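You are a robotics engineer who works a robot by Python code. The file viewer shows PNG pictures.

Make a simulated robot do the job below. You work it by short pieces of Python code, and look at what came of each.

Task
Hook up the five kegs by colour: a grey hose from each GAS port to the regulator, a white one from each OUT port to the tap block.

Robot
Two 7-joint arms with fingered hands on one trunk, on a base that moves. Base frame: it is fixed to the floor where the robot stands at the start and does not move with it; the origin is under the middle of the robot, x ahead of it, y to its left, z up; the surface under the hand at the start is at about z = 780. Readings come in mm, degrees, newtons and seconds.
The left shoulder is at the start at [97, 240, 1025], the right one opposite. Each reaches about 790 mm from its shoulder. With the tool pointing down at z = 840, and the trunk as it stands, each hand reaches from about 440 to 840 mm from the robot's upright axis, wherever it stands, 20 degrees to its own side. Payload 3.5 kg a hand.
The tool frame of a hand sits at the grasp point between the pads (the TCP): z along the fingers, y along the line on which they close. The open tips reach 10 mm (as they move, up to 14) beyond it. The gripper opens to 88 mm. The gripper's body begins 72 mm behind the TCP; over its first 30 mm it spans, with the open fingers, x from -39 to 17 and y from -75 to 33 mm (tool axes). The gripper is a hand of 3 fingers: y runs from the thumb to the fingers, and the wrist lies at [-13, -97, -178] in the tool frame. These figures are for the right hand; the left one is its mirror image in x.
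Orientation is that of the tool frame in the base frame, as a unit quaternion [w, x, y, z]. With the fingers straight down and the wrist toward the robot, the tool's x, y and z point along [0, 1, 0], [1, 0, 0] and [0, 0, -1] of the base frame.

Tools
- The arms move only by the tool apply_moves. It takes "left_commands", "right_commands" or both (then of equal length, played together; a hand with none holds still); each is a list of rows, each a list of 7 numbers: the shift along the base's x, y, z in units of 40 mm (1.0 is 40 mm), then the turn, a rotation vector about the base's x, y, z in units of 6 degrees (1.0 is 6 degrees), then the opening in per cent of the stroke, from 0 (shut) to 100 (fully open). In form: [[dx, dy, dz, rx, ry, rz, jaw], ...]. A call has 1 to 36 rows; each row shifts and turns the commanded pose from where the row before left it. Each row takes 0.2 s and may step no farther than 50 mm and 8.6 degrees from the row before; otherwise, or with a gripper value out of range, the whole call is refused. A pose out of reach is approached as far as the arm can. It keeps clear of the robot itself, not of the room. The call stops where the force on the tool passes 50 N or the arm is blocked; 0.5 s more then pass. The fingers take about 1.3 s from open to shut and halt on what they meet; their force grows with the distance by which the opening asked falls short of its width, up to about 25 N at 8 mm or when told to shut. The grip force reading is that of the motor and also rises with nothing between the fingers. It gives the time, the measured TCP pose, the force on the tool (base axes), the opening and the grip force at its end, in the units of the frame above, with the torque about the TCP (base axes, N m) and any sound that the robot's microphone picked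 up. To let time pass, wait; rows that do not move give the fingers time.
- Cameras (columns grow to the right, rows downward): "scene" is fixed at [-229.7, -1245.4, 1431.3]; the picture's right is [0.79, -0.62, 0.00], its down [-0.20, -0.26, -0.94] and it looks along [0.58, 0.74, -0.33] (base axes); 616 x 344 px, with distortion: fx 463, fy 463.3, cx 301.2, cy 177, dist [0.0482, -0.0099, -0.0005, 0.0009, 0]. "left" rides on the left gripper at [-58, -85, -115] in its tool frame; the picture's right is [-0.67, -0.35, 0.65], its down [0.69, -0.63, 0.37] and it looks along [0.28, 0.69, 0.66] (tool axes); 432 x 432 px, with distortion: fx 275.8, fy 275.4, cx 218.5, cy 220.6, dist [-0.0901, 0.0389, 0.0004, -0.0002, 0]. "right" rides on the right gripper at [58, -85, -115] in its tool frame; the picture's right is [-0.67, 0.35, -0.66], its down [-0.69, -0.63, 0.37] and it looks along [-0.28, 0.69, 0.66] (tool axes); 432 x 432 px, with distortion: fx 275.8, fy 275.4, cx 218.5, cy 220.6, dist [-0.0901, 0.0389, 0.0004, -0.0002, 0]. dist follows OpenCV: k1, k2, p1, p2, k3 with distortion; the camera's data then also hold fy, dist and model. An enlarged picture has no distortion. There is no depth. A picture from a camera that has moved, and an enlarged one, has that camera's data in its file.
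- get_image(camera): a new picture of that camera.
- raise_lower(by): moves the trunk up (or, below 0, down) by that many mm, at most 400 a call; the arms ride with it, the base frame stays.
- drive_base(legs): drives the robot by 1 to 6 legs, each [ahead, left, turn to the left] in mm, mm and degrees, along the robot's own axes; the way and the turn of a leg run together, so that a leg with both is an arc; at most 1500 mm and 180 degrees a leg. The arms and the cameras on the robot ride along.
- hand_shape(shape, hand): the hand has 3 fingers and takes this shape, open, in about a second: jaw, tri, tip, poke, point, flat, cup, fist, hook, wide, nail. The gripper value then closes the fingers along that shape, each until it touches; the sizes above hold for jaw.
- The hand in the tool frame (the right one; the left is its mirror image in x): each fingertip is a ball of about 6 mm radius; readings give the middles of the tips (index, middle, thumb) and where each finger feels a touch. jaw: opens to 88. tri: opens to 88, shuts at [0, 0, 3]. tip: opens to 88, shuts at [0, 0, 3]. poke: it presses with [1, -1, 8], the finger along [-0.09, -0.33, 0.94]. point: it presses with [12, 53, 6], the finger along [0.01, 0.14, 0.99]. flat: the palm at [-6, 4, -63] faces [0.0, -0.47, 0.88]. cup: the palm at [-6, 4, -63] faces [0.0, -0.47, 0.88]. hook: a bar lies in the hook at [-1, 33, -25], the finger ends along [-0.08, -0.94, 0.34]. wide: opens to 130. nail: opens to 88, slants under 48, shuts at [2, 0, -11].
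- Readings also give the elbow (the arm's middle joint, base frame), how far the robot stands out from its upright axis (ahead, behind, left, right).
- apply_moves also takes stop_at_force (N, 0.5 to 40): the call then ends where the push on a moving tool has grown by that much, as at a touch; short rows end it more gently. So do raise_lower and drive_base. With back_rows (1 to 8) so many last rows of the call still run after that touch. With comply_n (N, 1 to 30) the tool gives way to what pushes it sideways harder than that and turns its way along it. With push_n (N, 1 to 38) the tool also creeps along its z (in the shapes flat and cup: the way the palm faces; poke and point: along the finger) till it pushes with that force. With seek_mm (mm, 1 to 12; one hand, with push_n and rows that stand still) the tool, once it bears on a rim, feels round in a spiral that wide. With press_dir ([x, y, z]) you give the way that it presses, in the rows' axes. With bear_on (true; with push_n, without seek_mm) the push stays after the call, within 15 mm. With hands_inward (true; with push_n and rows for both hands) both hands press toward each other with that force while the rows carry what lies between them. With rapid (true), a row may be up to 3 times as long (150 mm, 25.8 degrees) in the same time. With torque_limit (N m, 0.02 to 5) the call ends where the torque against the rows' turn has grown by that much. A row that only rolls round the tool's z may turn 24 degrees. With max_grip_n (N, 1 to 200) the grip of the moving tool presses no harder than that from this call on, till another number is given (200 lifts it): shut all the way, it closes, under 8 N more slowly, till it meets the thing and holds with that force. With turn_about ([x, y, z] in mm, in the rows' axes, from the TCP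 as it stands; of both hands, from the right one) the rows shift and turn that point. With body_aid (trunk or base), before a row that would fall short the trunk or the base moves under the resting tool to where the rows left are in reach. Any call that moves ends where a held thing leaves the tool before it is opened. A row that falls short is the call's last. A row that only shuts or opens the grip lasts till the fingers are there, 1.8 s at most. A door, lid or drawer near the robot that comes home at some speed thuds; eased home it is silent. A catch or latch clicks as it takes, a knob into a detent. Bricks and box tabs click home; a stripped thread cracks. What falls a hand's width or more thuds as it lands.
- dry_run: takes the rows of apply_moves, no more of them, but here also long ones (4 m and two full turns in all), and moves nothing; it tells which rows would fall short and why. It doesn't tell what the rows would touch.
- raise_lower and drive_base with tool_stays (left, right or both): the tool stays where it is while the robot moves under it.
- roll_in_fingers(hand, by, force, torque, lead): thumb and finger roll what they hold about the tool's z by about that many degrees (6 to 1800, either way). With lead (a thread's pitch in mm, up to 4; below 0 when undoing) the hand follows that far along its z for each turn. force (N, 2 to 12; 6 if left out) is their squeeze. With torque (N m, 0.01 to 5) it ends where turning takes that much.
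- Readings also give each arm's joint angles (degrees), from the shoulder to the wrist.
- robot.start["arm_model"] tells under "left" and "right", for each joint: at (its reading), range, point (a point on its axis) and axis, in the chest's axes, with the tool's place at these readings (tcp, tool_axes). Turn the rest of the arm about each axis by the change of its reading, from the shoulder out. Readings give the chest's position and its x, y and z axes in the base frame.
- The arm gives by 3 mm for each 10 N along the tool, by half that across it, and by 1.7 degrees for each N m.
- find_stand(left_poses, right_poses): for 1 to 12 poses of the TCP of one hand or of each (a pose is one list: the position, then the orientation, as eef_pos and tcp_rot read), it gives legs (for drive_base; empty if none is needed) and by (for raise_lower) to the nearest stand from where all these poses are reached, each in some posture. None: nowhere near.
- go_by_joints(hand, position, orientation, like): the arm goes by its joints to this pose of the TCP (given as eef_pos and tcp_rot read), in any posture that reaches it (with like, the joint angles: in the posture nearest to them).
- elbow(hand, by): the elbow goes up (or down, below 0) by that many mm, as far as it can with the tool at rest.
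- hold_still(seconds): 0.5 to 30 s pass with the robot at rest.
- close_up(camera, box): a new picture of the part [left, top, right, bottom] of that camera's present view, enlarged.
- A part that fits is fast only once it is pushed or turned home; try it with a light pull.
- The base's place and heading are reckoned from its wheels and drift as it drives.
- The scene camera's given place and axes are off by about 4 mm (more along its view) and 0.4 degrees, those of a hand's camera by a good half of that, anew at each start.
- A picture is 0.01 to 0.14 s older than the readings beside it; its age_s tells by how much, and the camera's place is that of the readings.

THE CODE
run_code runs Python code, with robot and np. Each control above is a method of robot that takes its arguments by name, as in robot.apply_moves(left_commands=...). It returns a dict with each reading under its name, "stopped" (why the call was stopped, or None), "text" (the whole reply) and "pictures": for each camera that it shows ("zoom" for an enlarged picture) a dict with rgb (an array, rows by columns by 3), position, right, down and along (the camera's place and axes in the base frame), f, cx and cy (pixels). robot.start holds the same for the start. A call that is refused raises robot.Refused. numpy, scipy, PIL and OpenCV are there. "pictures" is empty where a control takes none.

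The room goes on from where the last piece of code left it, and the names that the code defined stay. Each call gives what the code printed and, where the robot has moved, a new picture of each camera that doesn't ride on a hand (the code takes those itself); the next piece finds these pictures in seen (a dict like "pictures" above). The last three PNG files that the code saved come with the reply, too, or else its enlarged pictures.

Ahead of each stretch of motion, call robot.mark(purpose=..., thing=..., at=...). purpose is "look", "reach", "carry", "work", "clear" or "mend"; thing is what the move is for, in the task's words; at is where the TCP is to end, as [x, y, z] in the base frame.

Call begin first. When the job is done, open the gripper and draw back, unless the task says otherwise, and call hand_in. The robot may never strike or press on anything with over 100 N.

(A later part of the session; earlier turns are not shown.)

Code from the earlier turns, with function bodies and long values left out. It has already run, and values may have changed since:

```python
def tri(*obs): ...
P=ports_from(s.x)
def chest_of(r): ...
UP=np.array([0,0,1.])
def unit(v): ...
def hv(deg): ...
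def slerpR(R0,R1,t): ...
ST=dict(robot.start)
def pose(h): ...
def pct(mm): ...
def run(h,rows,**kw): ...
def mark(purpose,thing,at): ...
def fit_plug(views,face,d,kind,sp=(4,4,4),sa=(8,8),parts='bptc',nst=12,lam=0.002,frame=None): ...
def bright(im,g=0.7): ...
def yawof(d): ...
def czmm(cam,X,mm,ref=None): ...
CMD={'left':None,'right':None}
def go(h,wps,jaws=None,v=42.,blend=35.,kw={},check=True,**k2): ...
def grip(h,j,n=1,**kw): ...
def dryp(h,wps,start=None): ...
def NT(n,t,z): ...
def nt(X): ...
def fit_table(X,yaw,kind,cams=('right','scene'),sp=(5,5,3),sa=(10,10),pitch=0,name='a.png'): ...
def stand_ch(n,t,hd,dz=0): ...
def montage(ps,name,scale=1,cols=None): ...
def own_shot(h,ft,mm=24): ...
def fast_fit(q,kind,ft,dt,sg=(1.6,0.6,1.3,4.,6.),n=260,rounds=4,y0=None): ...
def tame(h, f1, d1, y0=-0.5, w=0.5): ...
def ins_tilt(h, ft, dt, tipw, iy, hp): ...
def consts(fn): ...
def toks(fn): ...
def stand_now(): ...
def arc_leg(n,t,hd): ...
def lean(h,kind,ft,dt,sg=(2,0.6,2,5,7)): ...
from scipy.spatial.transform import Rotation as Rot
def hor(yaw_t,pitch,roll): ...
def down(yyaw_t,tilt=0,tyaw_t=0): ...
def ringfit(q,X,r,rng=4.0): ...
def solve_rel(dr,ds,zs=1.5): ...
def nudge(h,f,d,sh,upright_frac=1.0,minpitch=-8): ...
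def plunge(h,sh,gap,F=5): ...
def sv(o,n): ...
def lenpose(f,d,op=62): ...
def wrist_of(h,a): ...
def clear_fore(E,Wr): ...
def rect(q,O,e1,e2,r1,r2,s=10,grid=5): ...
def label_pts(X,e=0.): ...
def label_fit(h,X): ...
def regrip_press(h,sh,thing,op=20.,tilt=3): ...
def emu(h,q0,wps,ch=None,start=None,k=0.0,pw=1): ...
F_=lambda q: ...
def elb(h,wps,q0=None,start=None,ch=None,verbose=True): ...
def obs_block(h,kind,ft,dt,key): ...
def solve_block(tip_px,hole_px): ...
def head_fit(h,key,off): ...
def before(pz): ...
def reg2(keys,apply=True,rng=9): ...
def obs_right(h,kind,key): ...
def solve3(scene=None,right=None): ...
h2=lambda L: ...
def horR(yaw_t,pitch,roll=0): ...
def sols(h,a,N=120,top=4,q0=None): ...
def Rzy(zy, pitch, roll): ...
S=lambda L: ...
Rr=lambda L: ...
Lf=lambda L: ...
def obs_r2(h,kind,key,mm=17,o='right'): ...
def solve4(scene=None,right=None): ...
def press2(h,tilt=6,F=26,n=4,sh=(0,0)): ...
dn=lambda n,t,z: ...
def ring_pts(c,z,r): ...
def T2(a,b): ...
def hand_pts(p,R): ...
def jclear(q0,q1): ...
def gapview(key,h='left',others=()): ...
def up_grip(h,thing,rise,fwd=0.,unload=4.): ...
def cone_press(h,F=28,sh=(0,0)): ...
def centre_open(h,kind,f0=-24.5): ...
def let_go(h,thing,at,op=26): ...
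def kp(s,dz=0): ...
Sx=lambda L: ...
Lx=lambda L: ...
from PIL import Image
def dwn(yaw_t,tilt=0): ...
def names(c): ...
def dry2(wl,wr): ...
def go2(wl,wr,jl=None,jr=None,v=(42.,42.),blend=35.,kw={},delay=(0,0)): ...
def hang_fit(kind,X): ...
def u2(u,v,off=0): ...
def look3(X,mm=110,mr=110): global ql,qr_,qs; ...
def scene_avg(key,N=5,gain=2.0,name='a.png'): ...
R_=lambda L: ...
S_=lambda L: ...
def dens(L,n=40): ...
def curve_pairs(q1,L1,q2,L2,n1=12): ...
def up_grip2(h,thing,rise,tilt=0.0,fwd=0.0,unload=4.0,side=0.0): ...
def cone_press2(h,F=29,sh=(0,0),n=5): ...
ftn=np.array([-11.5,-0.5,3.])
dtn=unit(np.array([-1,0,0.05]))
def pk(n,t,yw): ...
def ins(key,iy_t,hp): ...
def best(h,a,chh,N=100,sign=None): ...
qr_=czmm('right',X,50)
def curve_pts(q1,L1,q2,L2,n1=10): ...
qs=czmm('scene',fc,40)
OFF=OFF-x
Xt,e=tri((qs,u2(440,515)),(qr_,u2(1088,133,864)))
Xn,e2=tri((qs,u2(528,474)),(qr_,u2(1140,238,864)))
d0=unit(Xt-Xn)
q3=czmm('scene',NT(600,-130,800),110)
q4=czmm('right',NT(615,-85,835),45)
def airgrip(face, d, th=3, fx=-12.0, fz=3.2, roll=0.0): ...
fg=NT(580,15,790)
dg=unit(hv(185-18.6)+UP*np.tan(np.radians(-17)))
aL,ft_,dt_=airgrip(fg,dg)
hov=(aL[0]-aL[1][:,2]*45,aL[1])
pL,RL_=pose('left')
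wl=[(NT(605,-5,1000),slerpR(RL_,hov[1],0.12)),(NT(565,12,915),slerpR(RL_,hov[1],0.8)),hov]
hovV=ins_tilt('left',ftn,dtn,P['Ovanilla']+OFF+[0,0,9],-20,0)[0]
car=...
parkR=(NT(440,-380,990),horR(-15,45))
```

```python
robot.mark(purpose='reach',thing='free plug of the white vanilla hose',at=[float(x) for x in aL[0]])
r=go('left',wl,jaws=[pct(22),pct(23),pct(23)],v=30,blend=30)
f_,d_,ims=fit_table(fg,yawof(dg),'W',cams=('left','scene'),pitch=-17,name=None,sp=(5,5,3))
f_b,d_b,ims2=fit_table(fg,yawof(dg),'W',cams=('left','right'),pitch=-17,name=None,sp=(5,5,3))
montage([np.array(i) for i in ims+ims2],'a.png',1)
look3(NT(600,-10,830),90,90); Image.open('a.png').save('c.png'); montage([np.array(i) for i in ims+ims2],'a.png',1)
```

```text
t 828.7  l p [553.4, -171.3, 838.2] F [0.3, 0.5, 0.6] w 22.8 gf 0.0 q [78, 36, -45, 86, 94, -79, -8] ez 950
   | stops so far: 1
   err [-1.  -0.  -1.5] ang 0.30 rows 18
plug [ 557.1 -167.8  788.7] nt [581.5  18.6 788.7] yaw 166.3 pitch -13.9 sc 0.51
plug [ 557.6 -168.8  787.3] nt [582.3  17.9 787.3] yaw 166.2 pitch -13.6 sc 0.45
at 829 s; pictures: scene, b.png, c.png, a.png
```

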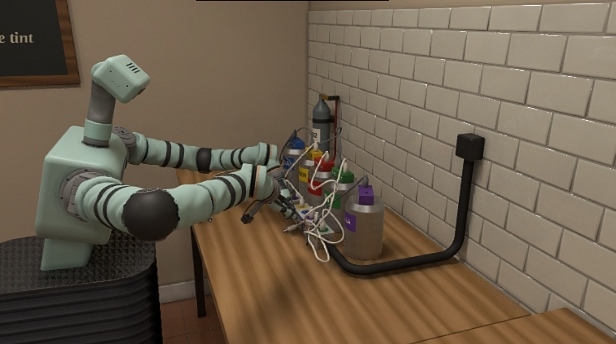

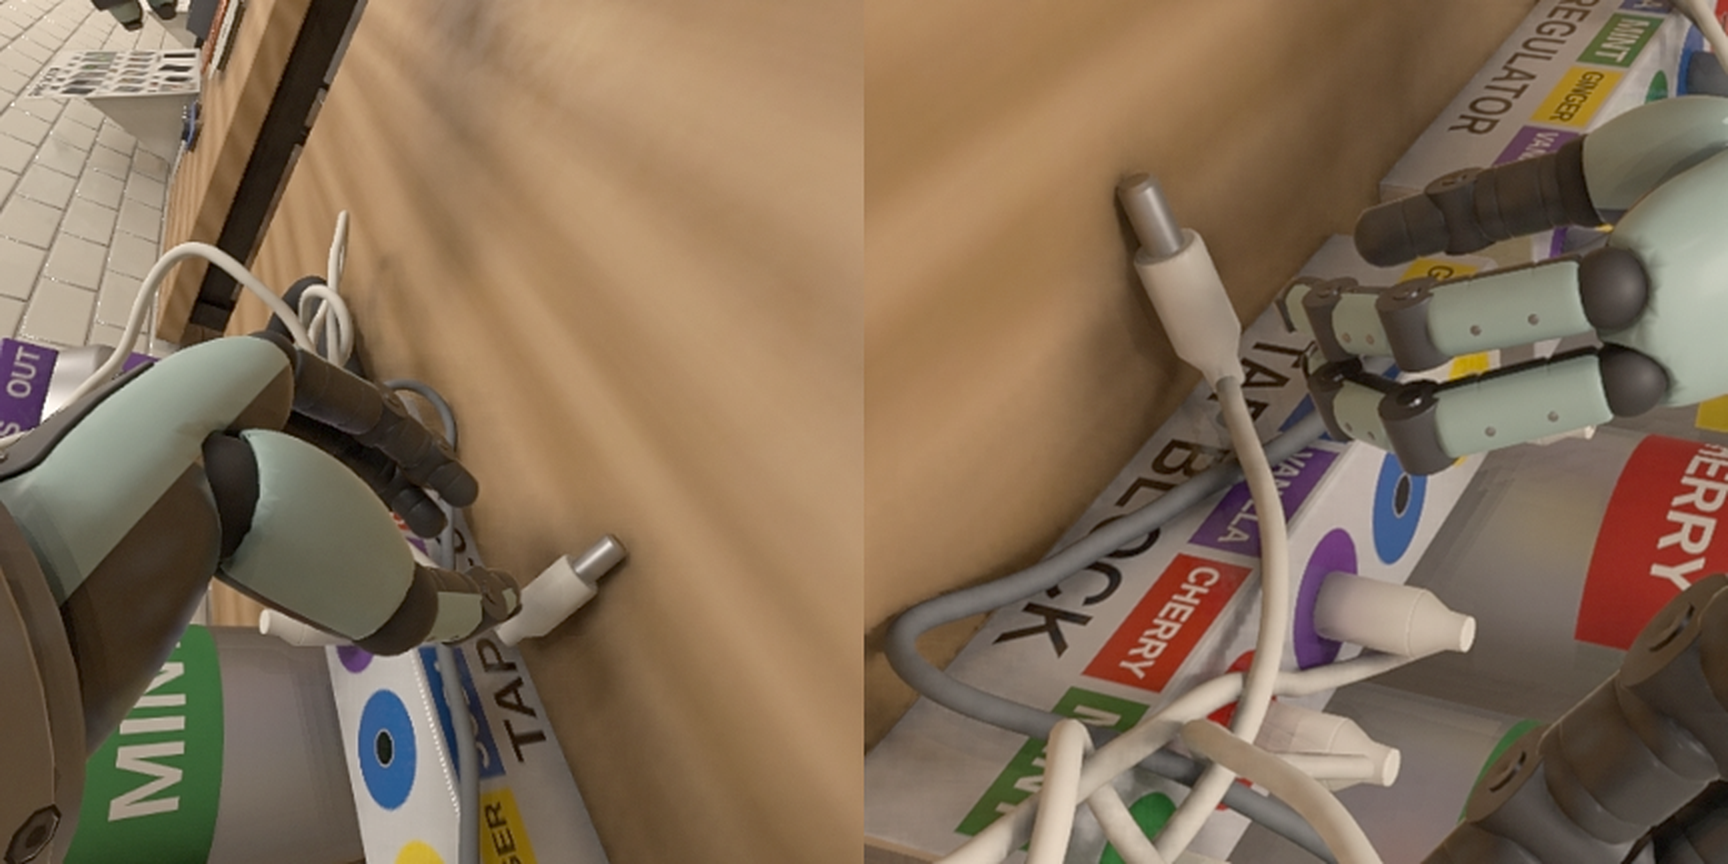

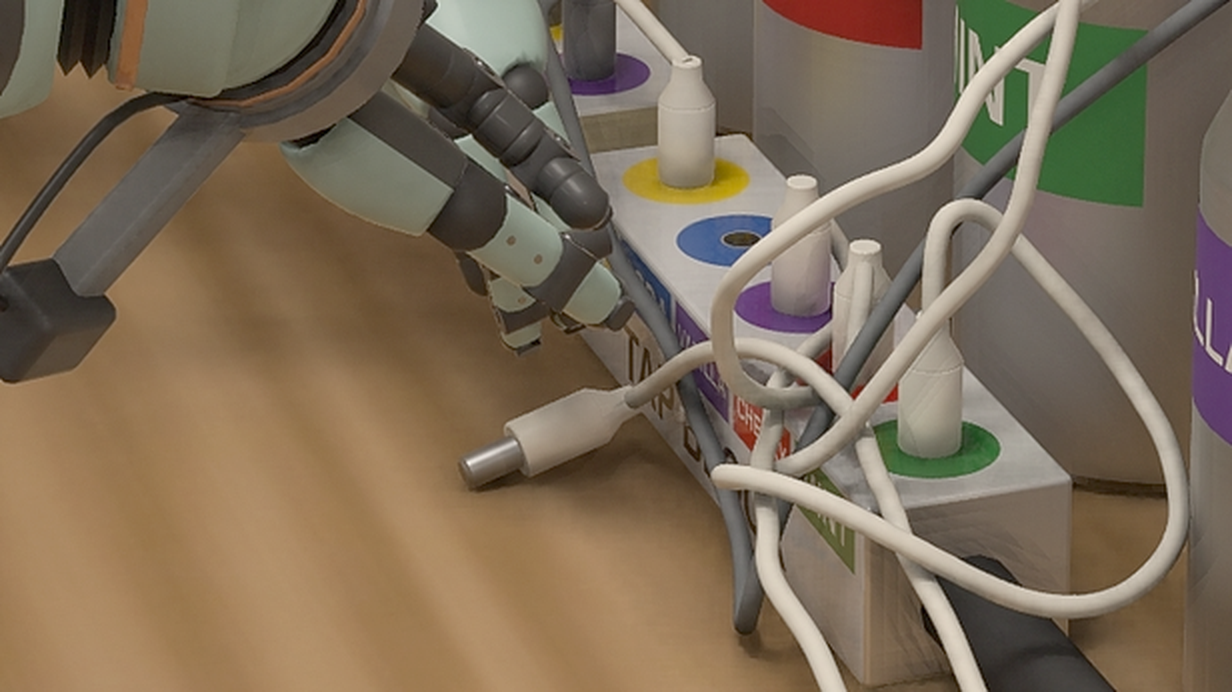

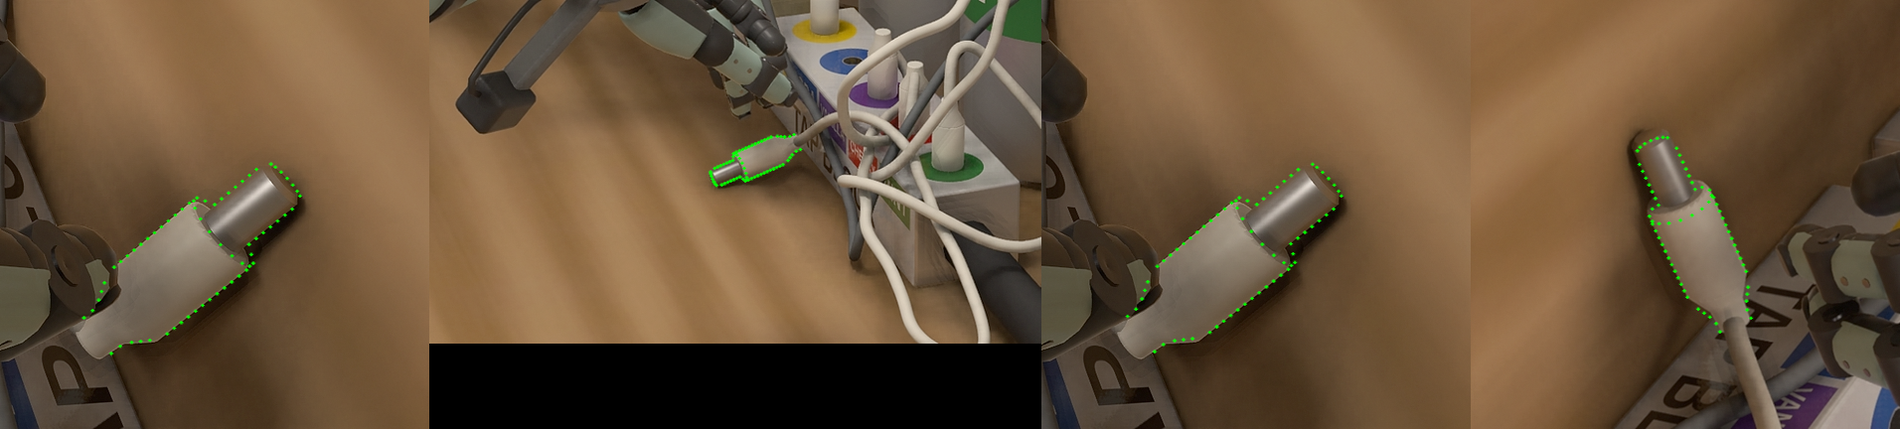

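```python
aL,FT,DT=airgrip(f_,d_,th=3,fx=-11.5,fz=3.2)
r=go('left',[(aL[0]-aL[1][:,2]*14,aL[1]),aL],v=12,blend=8,kw=dict(stop_at_force=4))
q_=own_shot('left',FT); o=fast_fit(q_,'W',FT,DT,sg=(2.5,2,2,4,4)); montage([o[2]],'a.png',1.4)
pL,RL_=pose('left')
vs=[czmm(c,f_,40) for c in('left','scene')]
f2,dd,sc=fit_plug(vs,f_,d_,'W',sp=(3,3,3),sa=(5,5)); print(nt(f2).round(1),'%.2f'%sc,'tool',(RL_.T@(f2-pL)).round(1),(RL_.T@dd).round(3))
q_=czmm('right',f_,45); Image.fromarray(bright(q_['rgb'])).resize((864,864),Image.LANCZOS).save('b.png')
```

```text
t 831.0  l p [566.4, -172.5, 791.9] F [0.0, 0.4, 0.2] w 22.8 gf 0.1 q [75, 32, -45, 78, 95, -76, -15] ez 932
   | stops so far: 1
   err [-0.9 -1.7 -2.2] ang 0.42 rows 6
inhand [-9.6 -0.7  3.7] yaw 0.6 pitch 4.1 z0 3.1 y0 -0.8 sc 0.224 [0.67]
[581.8  18.7 788.6] 0.39 tool [-10.3  -2.3   1.4] [-1. -0.  0.]
at 831 s; pictures: scene, a.png, b.png
```

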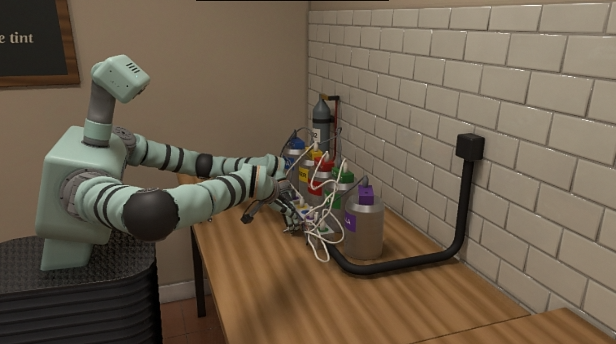

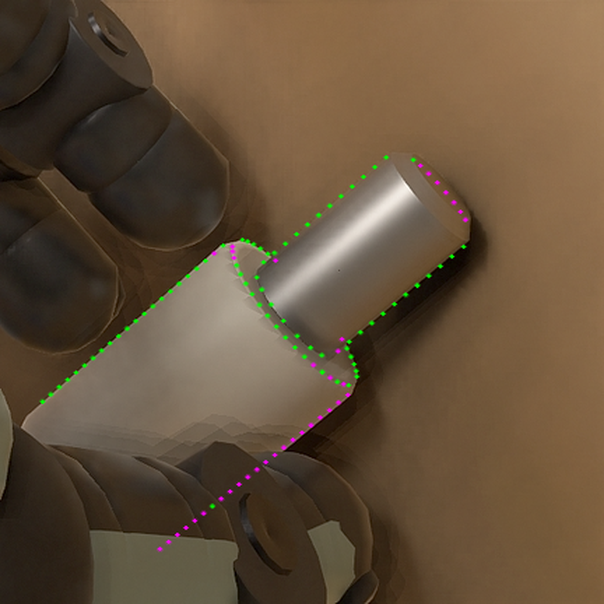

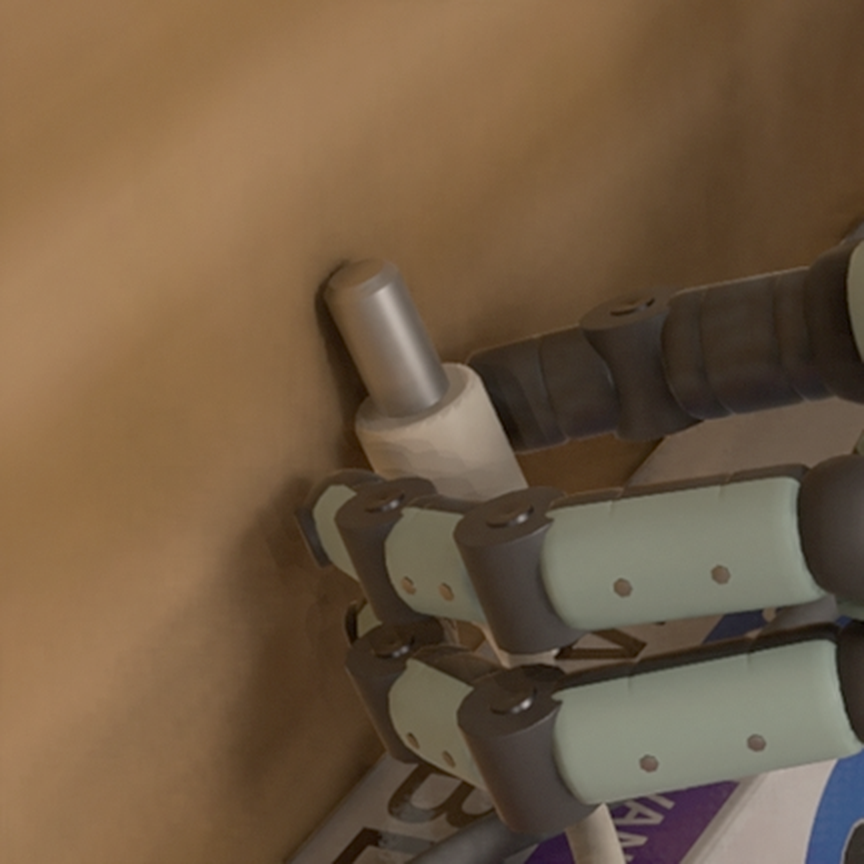

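```python
b_=RL_@np.array([1.5,-1.0,-0.3])/40
r=run('left',[[*b_,0,0,0,pct(19)]],max_grip_n=6); r=grip('left',0,max_grip_n=6); CMD['left']=None
if ST['left_grip_force']<4.5: r=grip('left',0)
f0=np.array([-11,-0.7,2.6]); q_=own_shot('left',f0); o=fast_fit(q_,'W',f0,DT,sg=(2,0.6,1.3,4,4)); montage([o[2]],'a.png',1.4)
FT=tame('left',o[0],o[1]); DT=o[1]; print(FT.round(1))
```

```text
t 831.6  l p [567.4, -170.3, 793.4] F [-0.6, -0.4, -0.5] w 19.2 gf 0.1 q [75, 32, -45, 77, 95, -76, -15] ez 932
   | stops so far: 1
t 832.8  l p [567.3, -170.3, 793.3] F [-0.1, 0.3, 0.5] w 10.5 gf 6.3 q [75, 32, -45, 77, 95, -76, -15] ez 932
   | left_touch: [[-5.1, 7.5, 2.5], [9.1, 6.6, 3.9], [0.1, -6.9, 3.4]]
   | stops so far: 1
inhand [-10.2   1.5   3.4] yaw 1.2 pitch 2.5 z0 2.9 y0 1.2 sc 0.214 [0.68]
[-10.7   0.6   2.2]
at 833 s; pictures: scene, a.png
```

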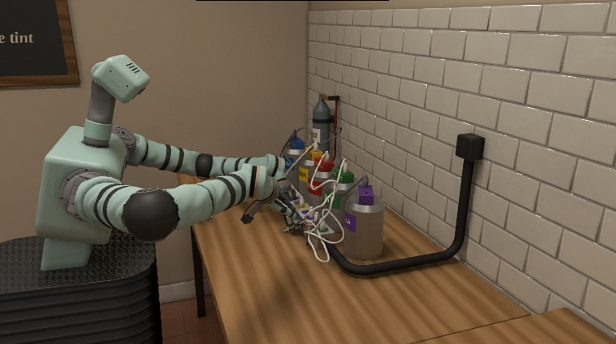

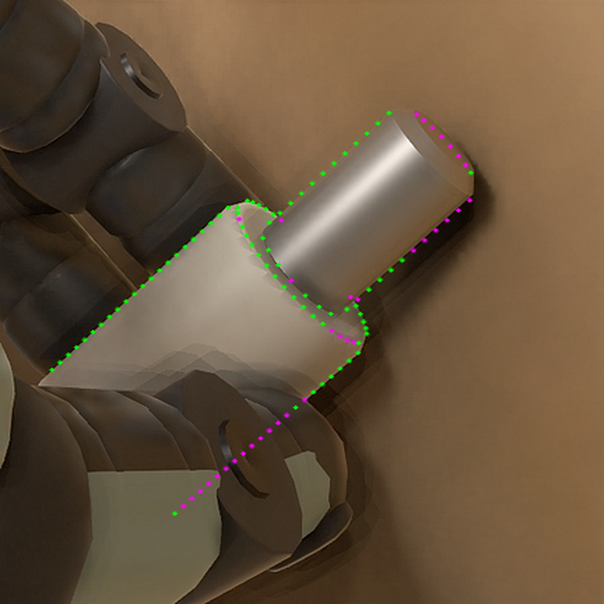

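```python
import time
print({k:np.round(nt(v),1).tolist() for k,v in P.items()})
print(OFF, FT, DT)
X,R=pose('left'); print(nt(X))
look3(X,500,500)
```

```text
{'Rcherry': [653.2, 356.6, 830.8], 'Rsoda': [653.2, 310.7, 830.8], 'Rmint': [653.2, 264.7, 830.8], 'Rginger': [653.2, 218.7, 830.8], 'Rvanilla': [653.2, 172.7, 830.8], 'Tginger': [653.2, 86.8, 830.8], 'Tsoda': [653.2, 40.8, 830.8], 'Tvanilla': [653.2, -5.1, 830.8], 'Tcherry': [653.2, -51.1, 830.8], 'Tmint': [653.2, -97.0, 830.8], 'Gsoda': [744.5, 434.7, 974.6], 'Osoda': [744.4, 388.7, 974.6], 'Gginger': [759.4, 278.4, 974.6], 'Oginger': [757.6, 232.5, 974.6], 'Gcherry': [745.5, 146.9, 974.6], 'Ocherry': [745.4, 101.0, 974.6], 'Gmint': [758.8, 22.6, 974.6], 'Omint': [758.1, -23.0, 974.6], 'Gvanilla': [758.1, -156.9, 974.6], 'Ovanilla': [738.9, -198.7, 974.6]}
[ 1.4 -2.1 -0.1] [-10.7   0.6   2.2] [-1.  0.  0.]
[592.   19.5 793.3]
at 833 s; pictures: a.png, b.png
```

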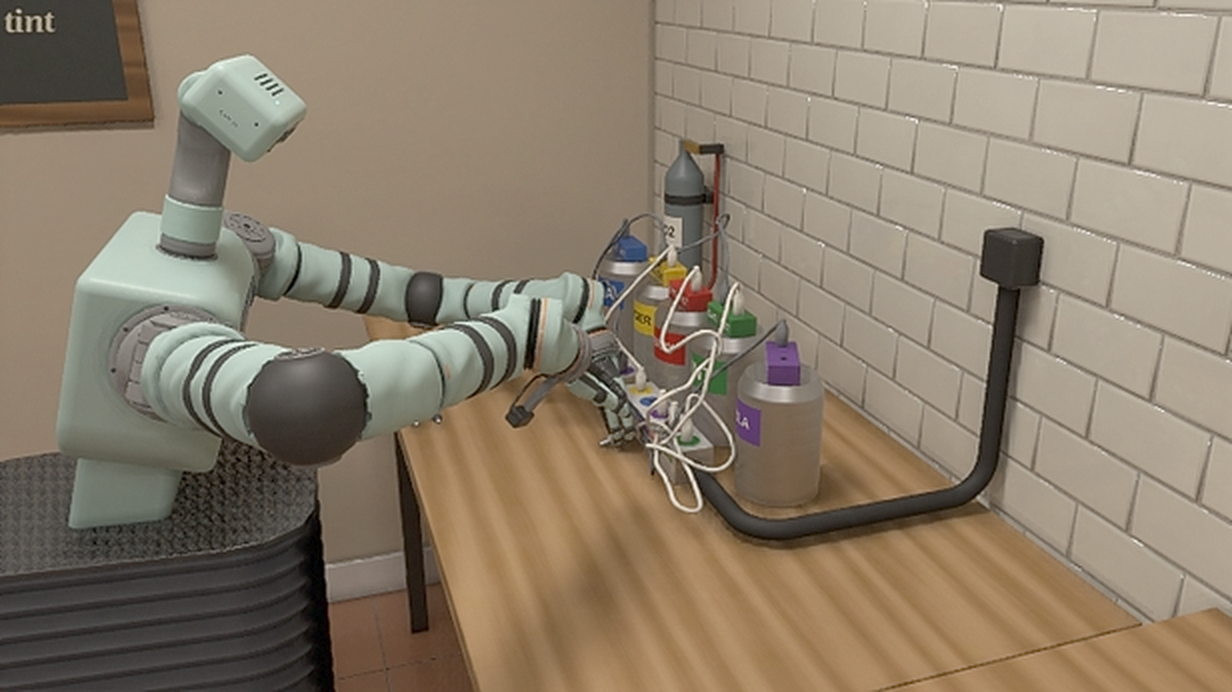

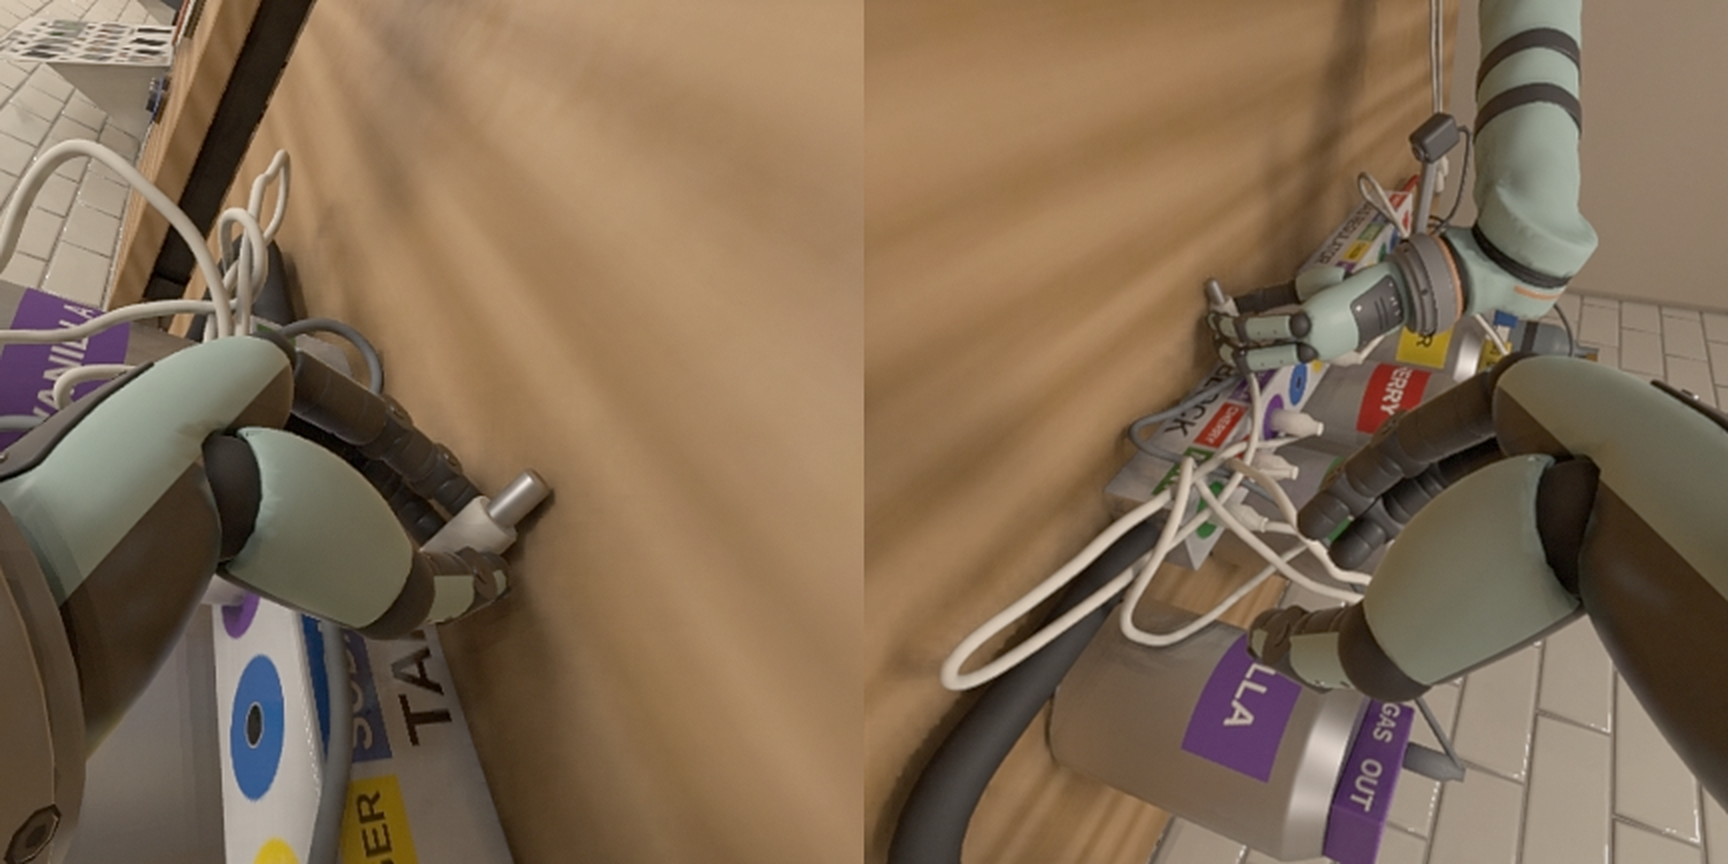

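```python
look3(NT(620,-100,850),170,170)
print(toks(look3))
print(toks(go))
```

```text
czmm + NULL 'scene' X, mm CALL qs czmm + NULL 'right' X, mr CALL qr_ shot + NULL 'left' CALL ql Image fromarray + NULL|self bright + NULL qs 'rgb' BINARY_SUBSCR CALL CALL resize + NULL|self (1232, 692) Image LANCZOS CALL save + NULL|self 'a.png' CALL Image fromarray + NULL|self np hstack + NULL|self bright + NULL ql 'rgb' BINARY_SUBSCR CALL bright + NULL qr_ 'rgb' BINARY_SUBSCR CALL BUILD_LIST CALL CALL resize + NULL|self (1728, 864) Image LANCZOS CALL save + NULL|self 'b.png' CALL None
cpose + NULL h CALL s plan + NULL s, wps JAW h BINARY_SUBSCR jaws, v blend BUILD_TUPLE BUILD_MAP k2 DICT_MERGE CALL_FUNCTION_EX path torows + NULL s, path CALL rows check TO_BOOL to L1 len + NULL rows CALL 3 bool(>) to L1 robot dry_run () BUILD_MAP h '_commands' + rows None 36 BINARY_SLICE BUILD_MAP DICT_MERGE CALL_FUNCTION_EX 'text' BINARY_SUBSCR t 'every row is in reach' t CONTAINS_OP to L1 print + NULL 'DRY:' t CALL RuntimeError + NULL 'dry run failed' CALL RAISE_VARARGS run + NULL h, rows BUILD_TUPLE BUILD_MAP kw DICT_MERGE CALL_FUNCTION_EX r pose + NULL h CALL UNPACK_SEQUENCE p, R r 'stopped' BINARY_SUBSCR TO_BOOL to L2 'out of reach' r 'text' BINARY_SUBSCR CONTAINS_OP to L2 'push_n' kw CONTAINS_OP to L3 None to L4 np array + NULL|self wps -1 BINARY_SUBSCR 0 BINARY_SUBSCR float CALL wps -1 BINARY_SUBSCR 1 BINARY_SUBSCR BUILD_TUPLE CMD h STORE_SUBSCR print + NULL '   err' p, wps -1 BINARY_SUBSCR 0 BINARY_SUBSCR - round + NULL|self 1 CALL 'ang %.2f' np degrees + NULL|self Rot from_matrix + NULL|self R, wps -1 BINARY_SUBSCR 1 BINARY_SUBSCR T @ CALL magnitude + NULL|self CALL CALL % 'rows' len + NULL path CALL CALL r RETURN_VALUE
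at 833 s; pictures: a.png, b.png
```

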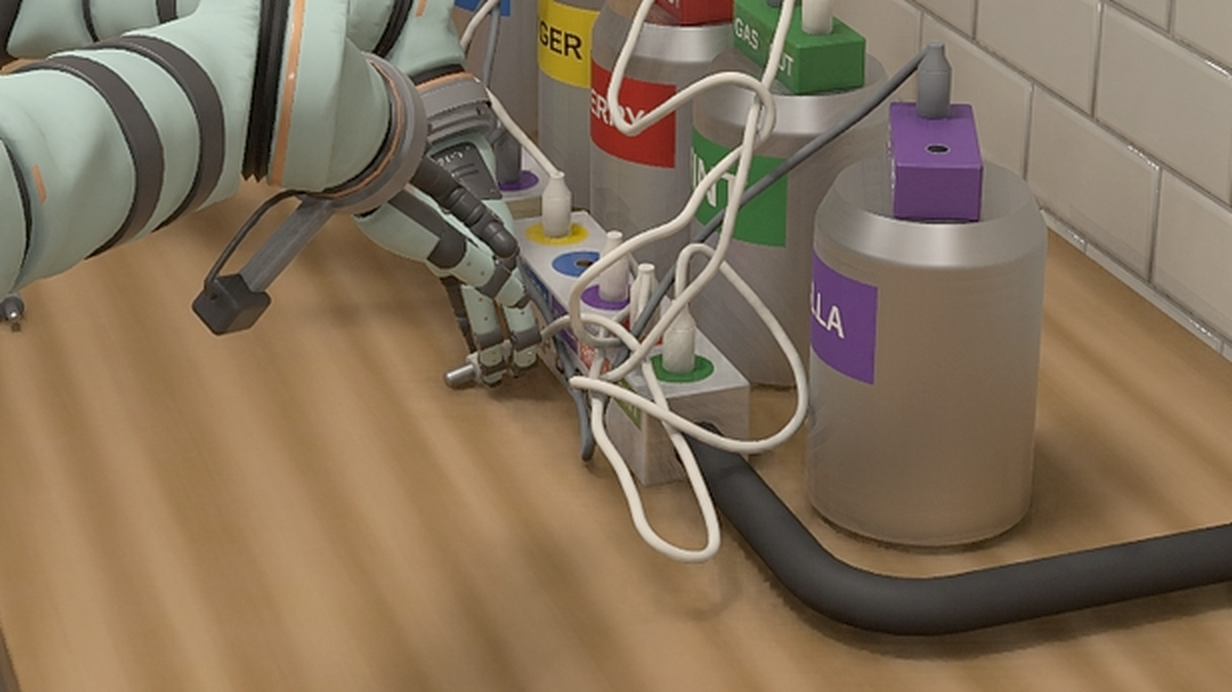

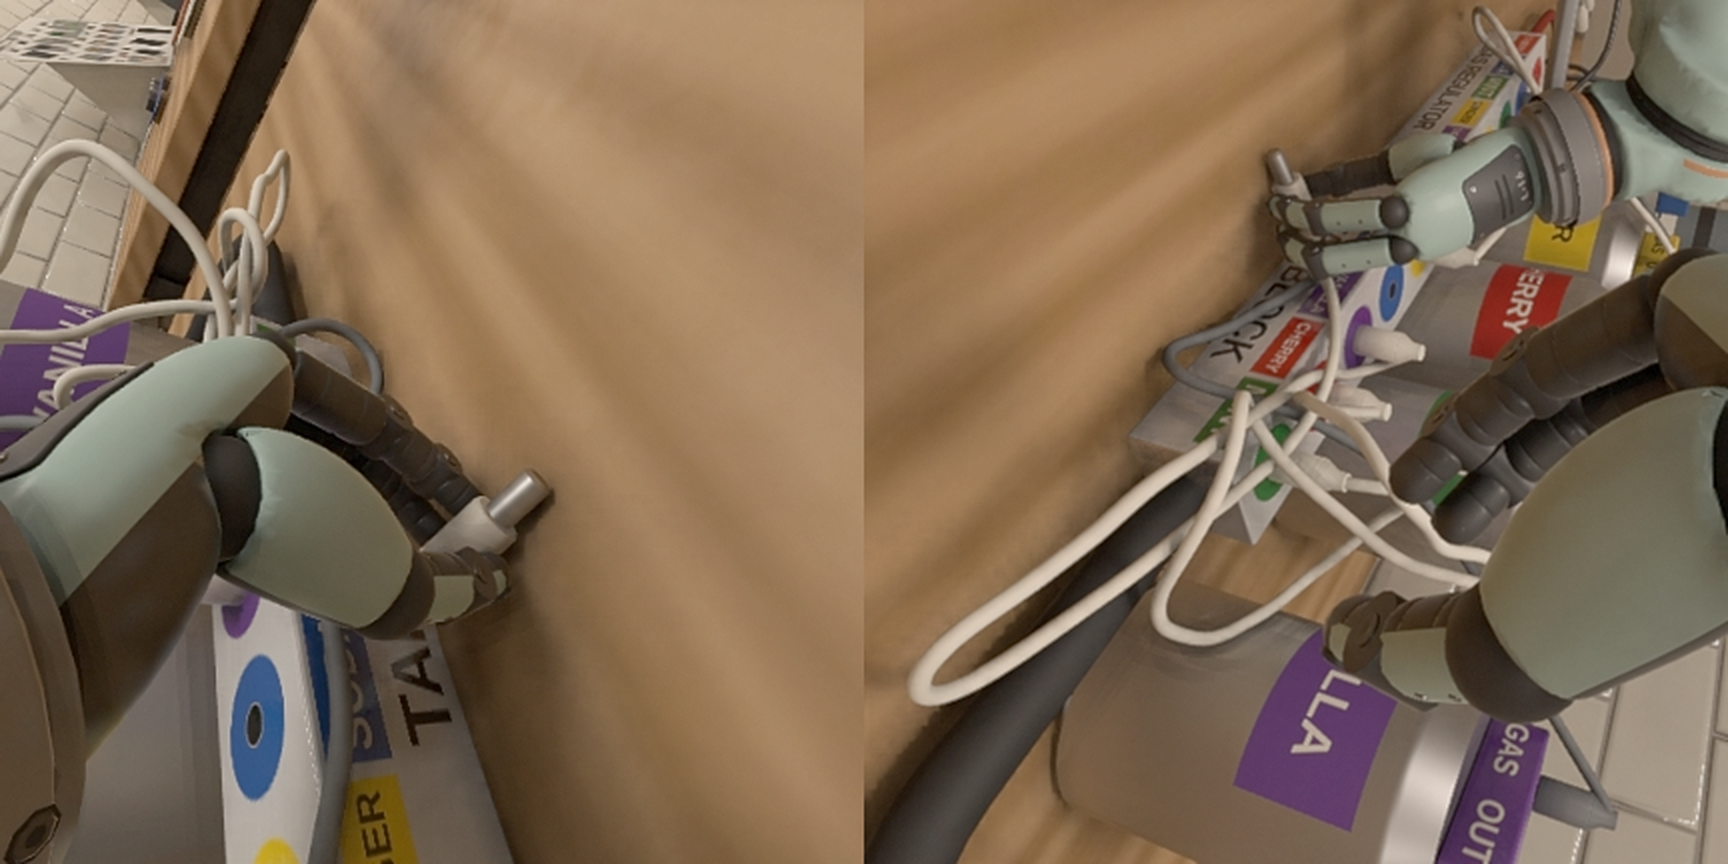

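```python
X,R=pose('left')
print(np.round(R,3)); print(np.round(hor(5,73,0),3))
wps=[(NT(574,62,822),hor(3,72,0)),(NT(530,150,845),hor(0,66,0))]
print(elb('left',wps)); print(dryp('left',wps))
print(toks(grip))
print(toks(mark))
print(toks(arc_leg))
print(stand_now())
```

```text
[[ 1.  -0.2  0.2]
 [-0.2 -1.  -0. ]
 [ 0.2 -0.  -1. ]]
[[ 0.9 -0.2  0.3]
 [-0.2 -1.  -0.1]
 [ 0.3 -0.  -1. ]]
  end [ 59.  60. -35. 112.  97. -72. -19.] elbow [302. 471. 948.] min clear 152 min ez 932 err 0.0 margin 32
  end [ 59.  59. -34. 112.  97. -73. -19.] elbow [302. 471. 946.] min clear 152 min ez 932 err 0.0 margin 32
  end [ 59.  60. -35. 112.  97. -73. -19.] elbow [302. 471. 947.] min clear 152 min ez 932 err 0.0 margin 32
  end [ 59.  59. -34. 112.  97. -73. -19.] elbow [302. 470. 945.] min clear 152 min ez 932 err 0.0 margin 32
152.0166541869412
v 42 4 every row is in reach
left fingertips at the last pose, as now bent (base frame): [[544.0, -37.0, 840.0], [556.0, -42.0, 846.0], [555.0, -16.0, 842.0]]
True
run + NULL h 0 0 0 0 0 0 float + NULL j CALL BUILD_LIST BUILD_LIST n * BUILD_TUPLE BUILD_MAP kw DICT_MERGE CALL_FUNCTION_EX RETURN_VALUE
robot mark + NULL|self purpose, thing at GET_ITER x SWAP BUILD_LIST SWAP GET_ITER to L2 x float + NULL round + NULL x 1 CALL CALL LIST_APPEND to L1 END_FOR SWAP x ('purpose', 'thing', 'at') CALL_KW None SWAP SWAP x RERAISE
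ST 'robot x, y, heading' BINARY_SUBSCR UNPACK_SEQUENCE x, y h0 NT + NULL n, t 0 CALL X Rz + NULL h0 UNARY_NEGATIVE CALL X np array + NULL|self x, y 0.0 BUILD_LIST CALL - @ dv np radians + NULL|self hd 18.6 - h0 - CALL th abs + NULL th CALL 0.0001 bool(<) to L1 np eye + NULL|self 2 CALL V to L2 np array + NULL|self np sin + NULL|self th CALL 1 np cos + NULL|self th CALL - UNARY_NEGATIVE BUILD_LIST 1 np cos + NULL|self th CALL - np sin + NULL|self th CALL BUILD_LIST BUILD_LIST CALL th / V np linalg solve + NULL|self V, dv None 2 BINARY_SLICE CALL al float + NULL al 0 BINARY_SUBSCR CALL float + NULL al 1 BINARY_SUBSCR CALL float + NULL np degrees + NULL|self th CALL CALL BUILD_LIST RETURN_VALUE
(array([-31.5,  47.3,   0. ]), -3.8999999999999986)
at 833 s; pictures: scene
```

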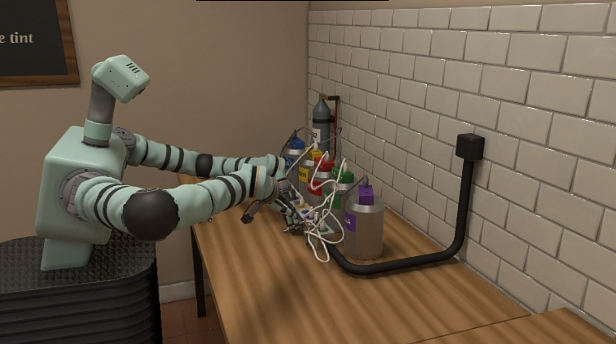

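```python
np.set_printoptions(precision=2,suppress=True)
mark('carry','white hose plug to the vanilla OUT port',P['Ovanilla']+[0,0,30])
r=grip('left',0,max_grip_n=14)
r=go('left',wps,v=30,kw=dict(stop_at_force=3))
look3(NT(600,-20,850),220,220)
```

```text
t 833.5  l p [567.3, -170.2, 793.3] F [0.6, -0.6, 0.1] w 9.0 gf 13.8 q [75, 32, -45, 77, 95, -76, -15] ez 932
   | left_touch: [[-5.1, 6.7, 3.5], [9.9, 7.4, 2.2], [0.0, -6.7, 2.0]]
   | stops so far: 1
t 840.1  l p [550.7, -26.5, 843.9] F [0.7, -0.1, -0.8] w 8.4 gf 14.3 q [59, 60, -34, 112, 98, -73, -19] ez 947
   | left_touch: [[-6.1, 7.7, 3.6], [9.0, 8.5, 3.0], [-0.9, -7.3, 2.9]]
   | stops so far: 1
   err [ 0.5  0.4 -1.1] ang 0.58 rows 8
at 840 s; pictures: scene, a.png, b.png
```

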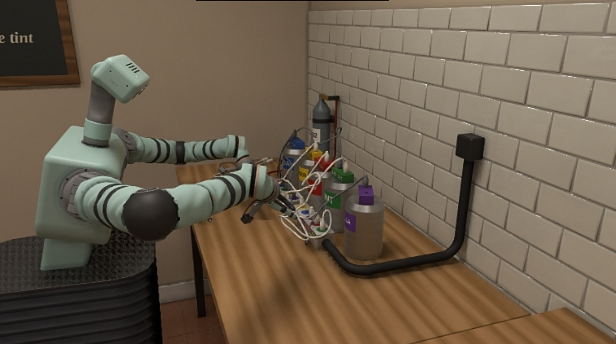

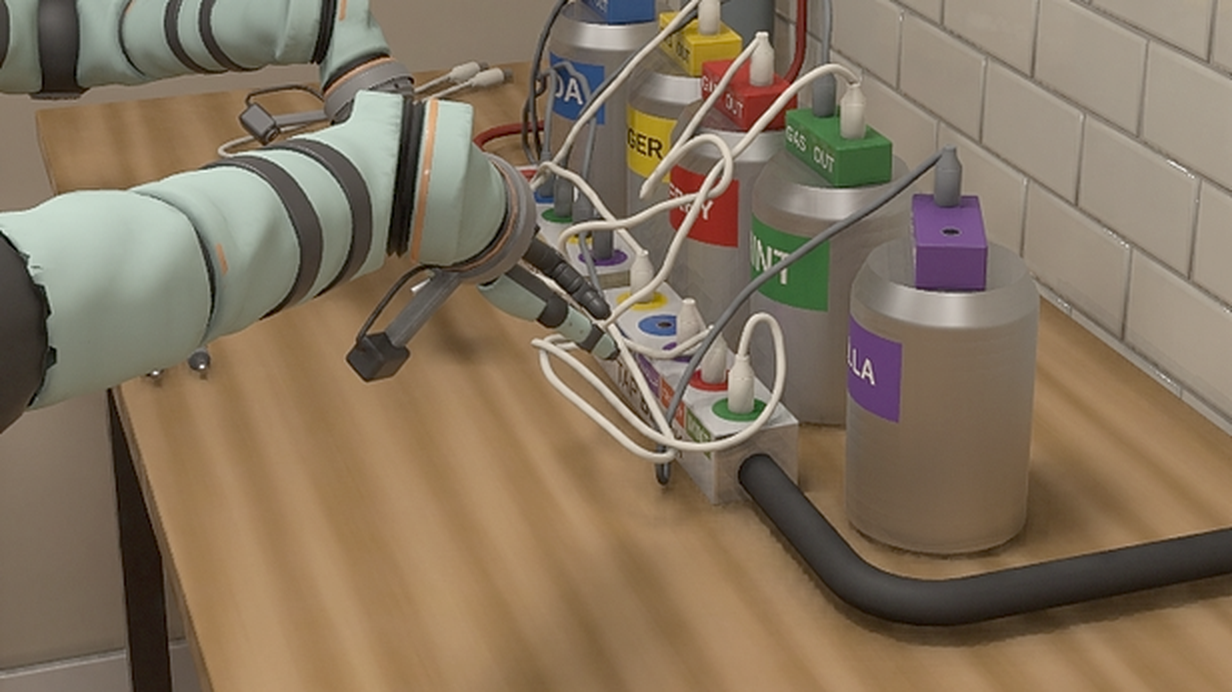

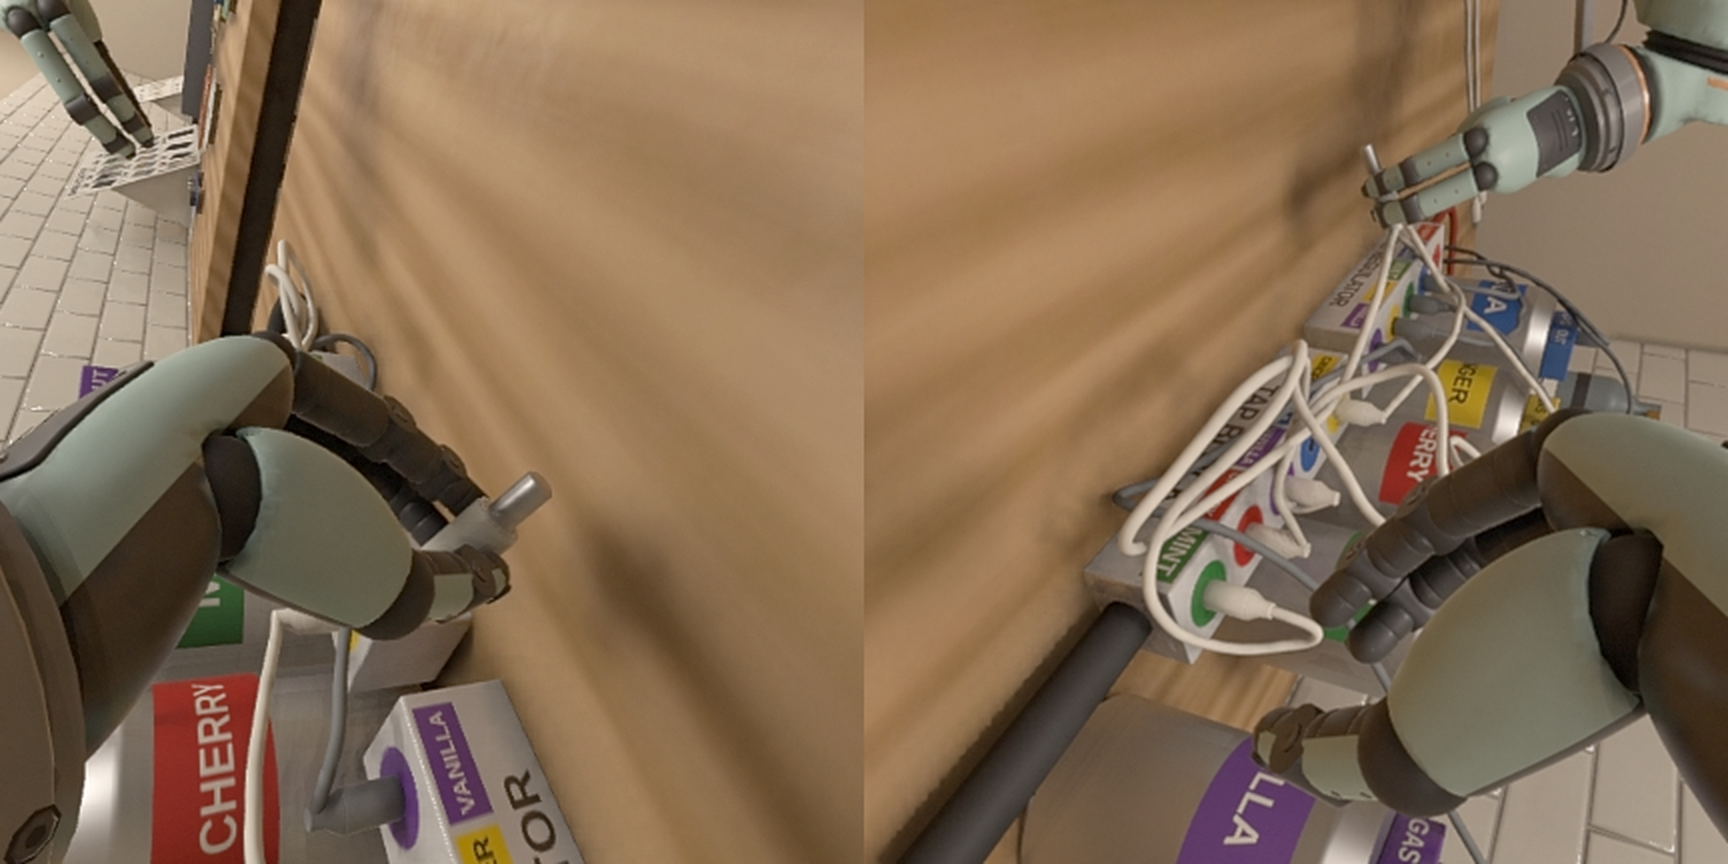

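```python
def avg_zoom(cam,X,mm,N=4):
    qq=[czmm(cam,X,mm) for i in range(N)]
    q=dict(qq[0]); q['rgb']=np.mean([a['rgb'].astype(float) for a in qq],0).astype(np.uint8)
    return q
qs=avg_zoom('scene',NT(610,-10,865),110)
qr_=avg_zoom('right',NT(600,-5,850),110)
print(qs['rgb'].shape,qr_['rgb'].shape)
Image.fromarray(bright(qs['rgb'])).resize((1540,860),Image.LANCZOS).save('a.png')
Image.fromarray(bright(qr_['rgb'])).resize((1080,1080),Image.LANCZOS).save('b.png')
```

```text
(346, 616, 3) (432, 432, 3)
at 840 s; pictures: a.png, b.png
```

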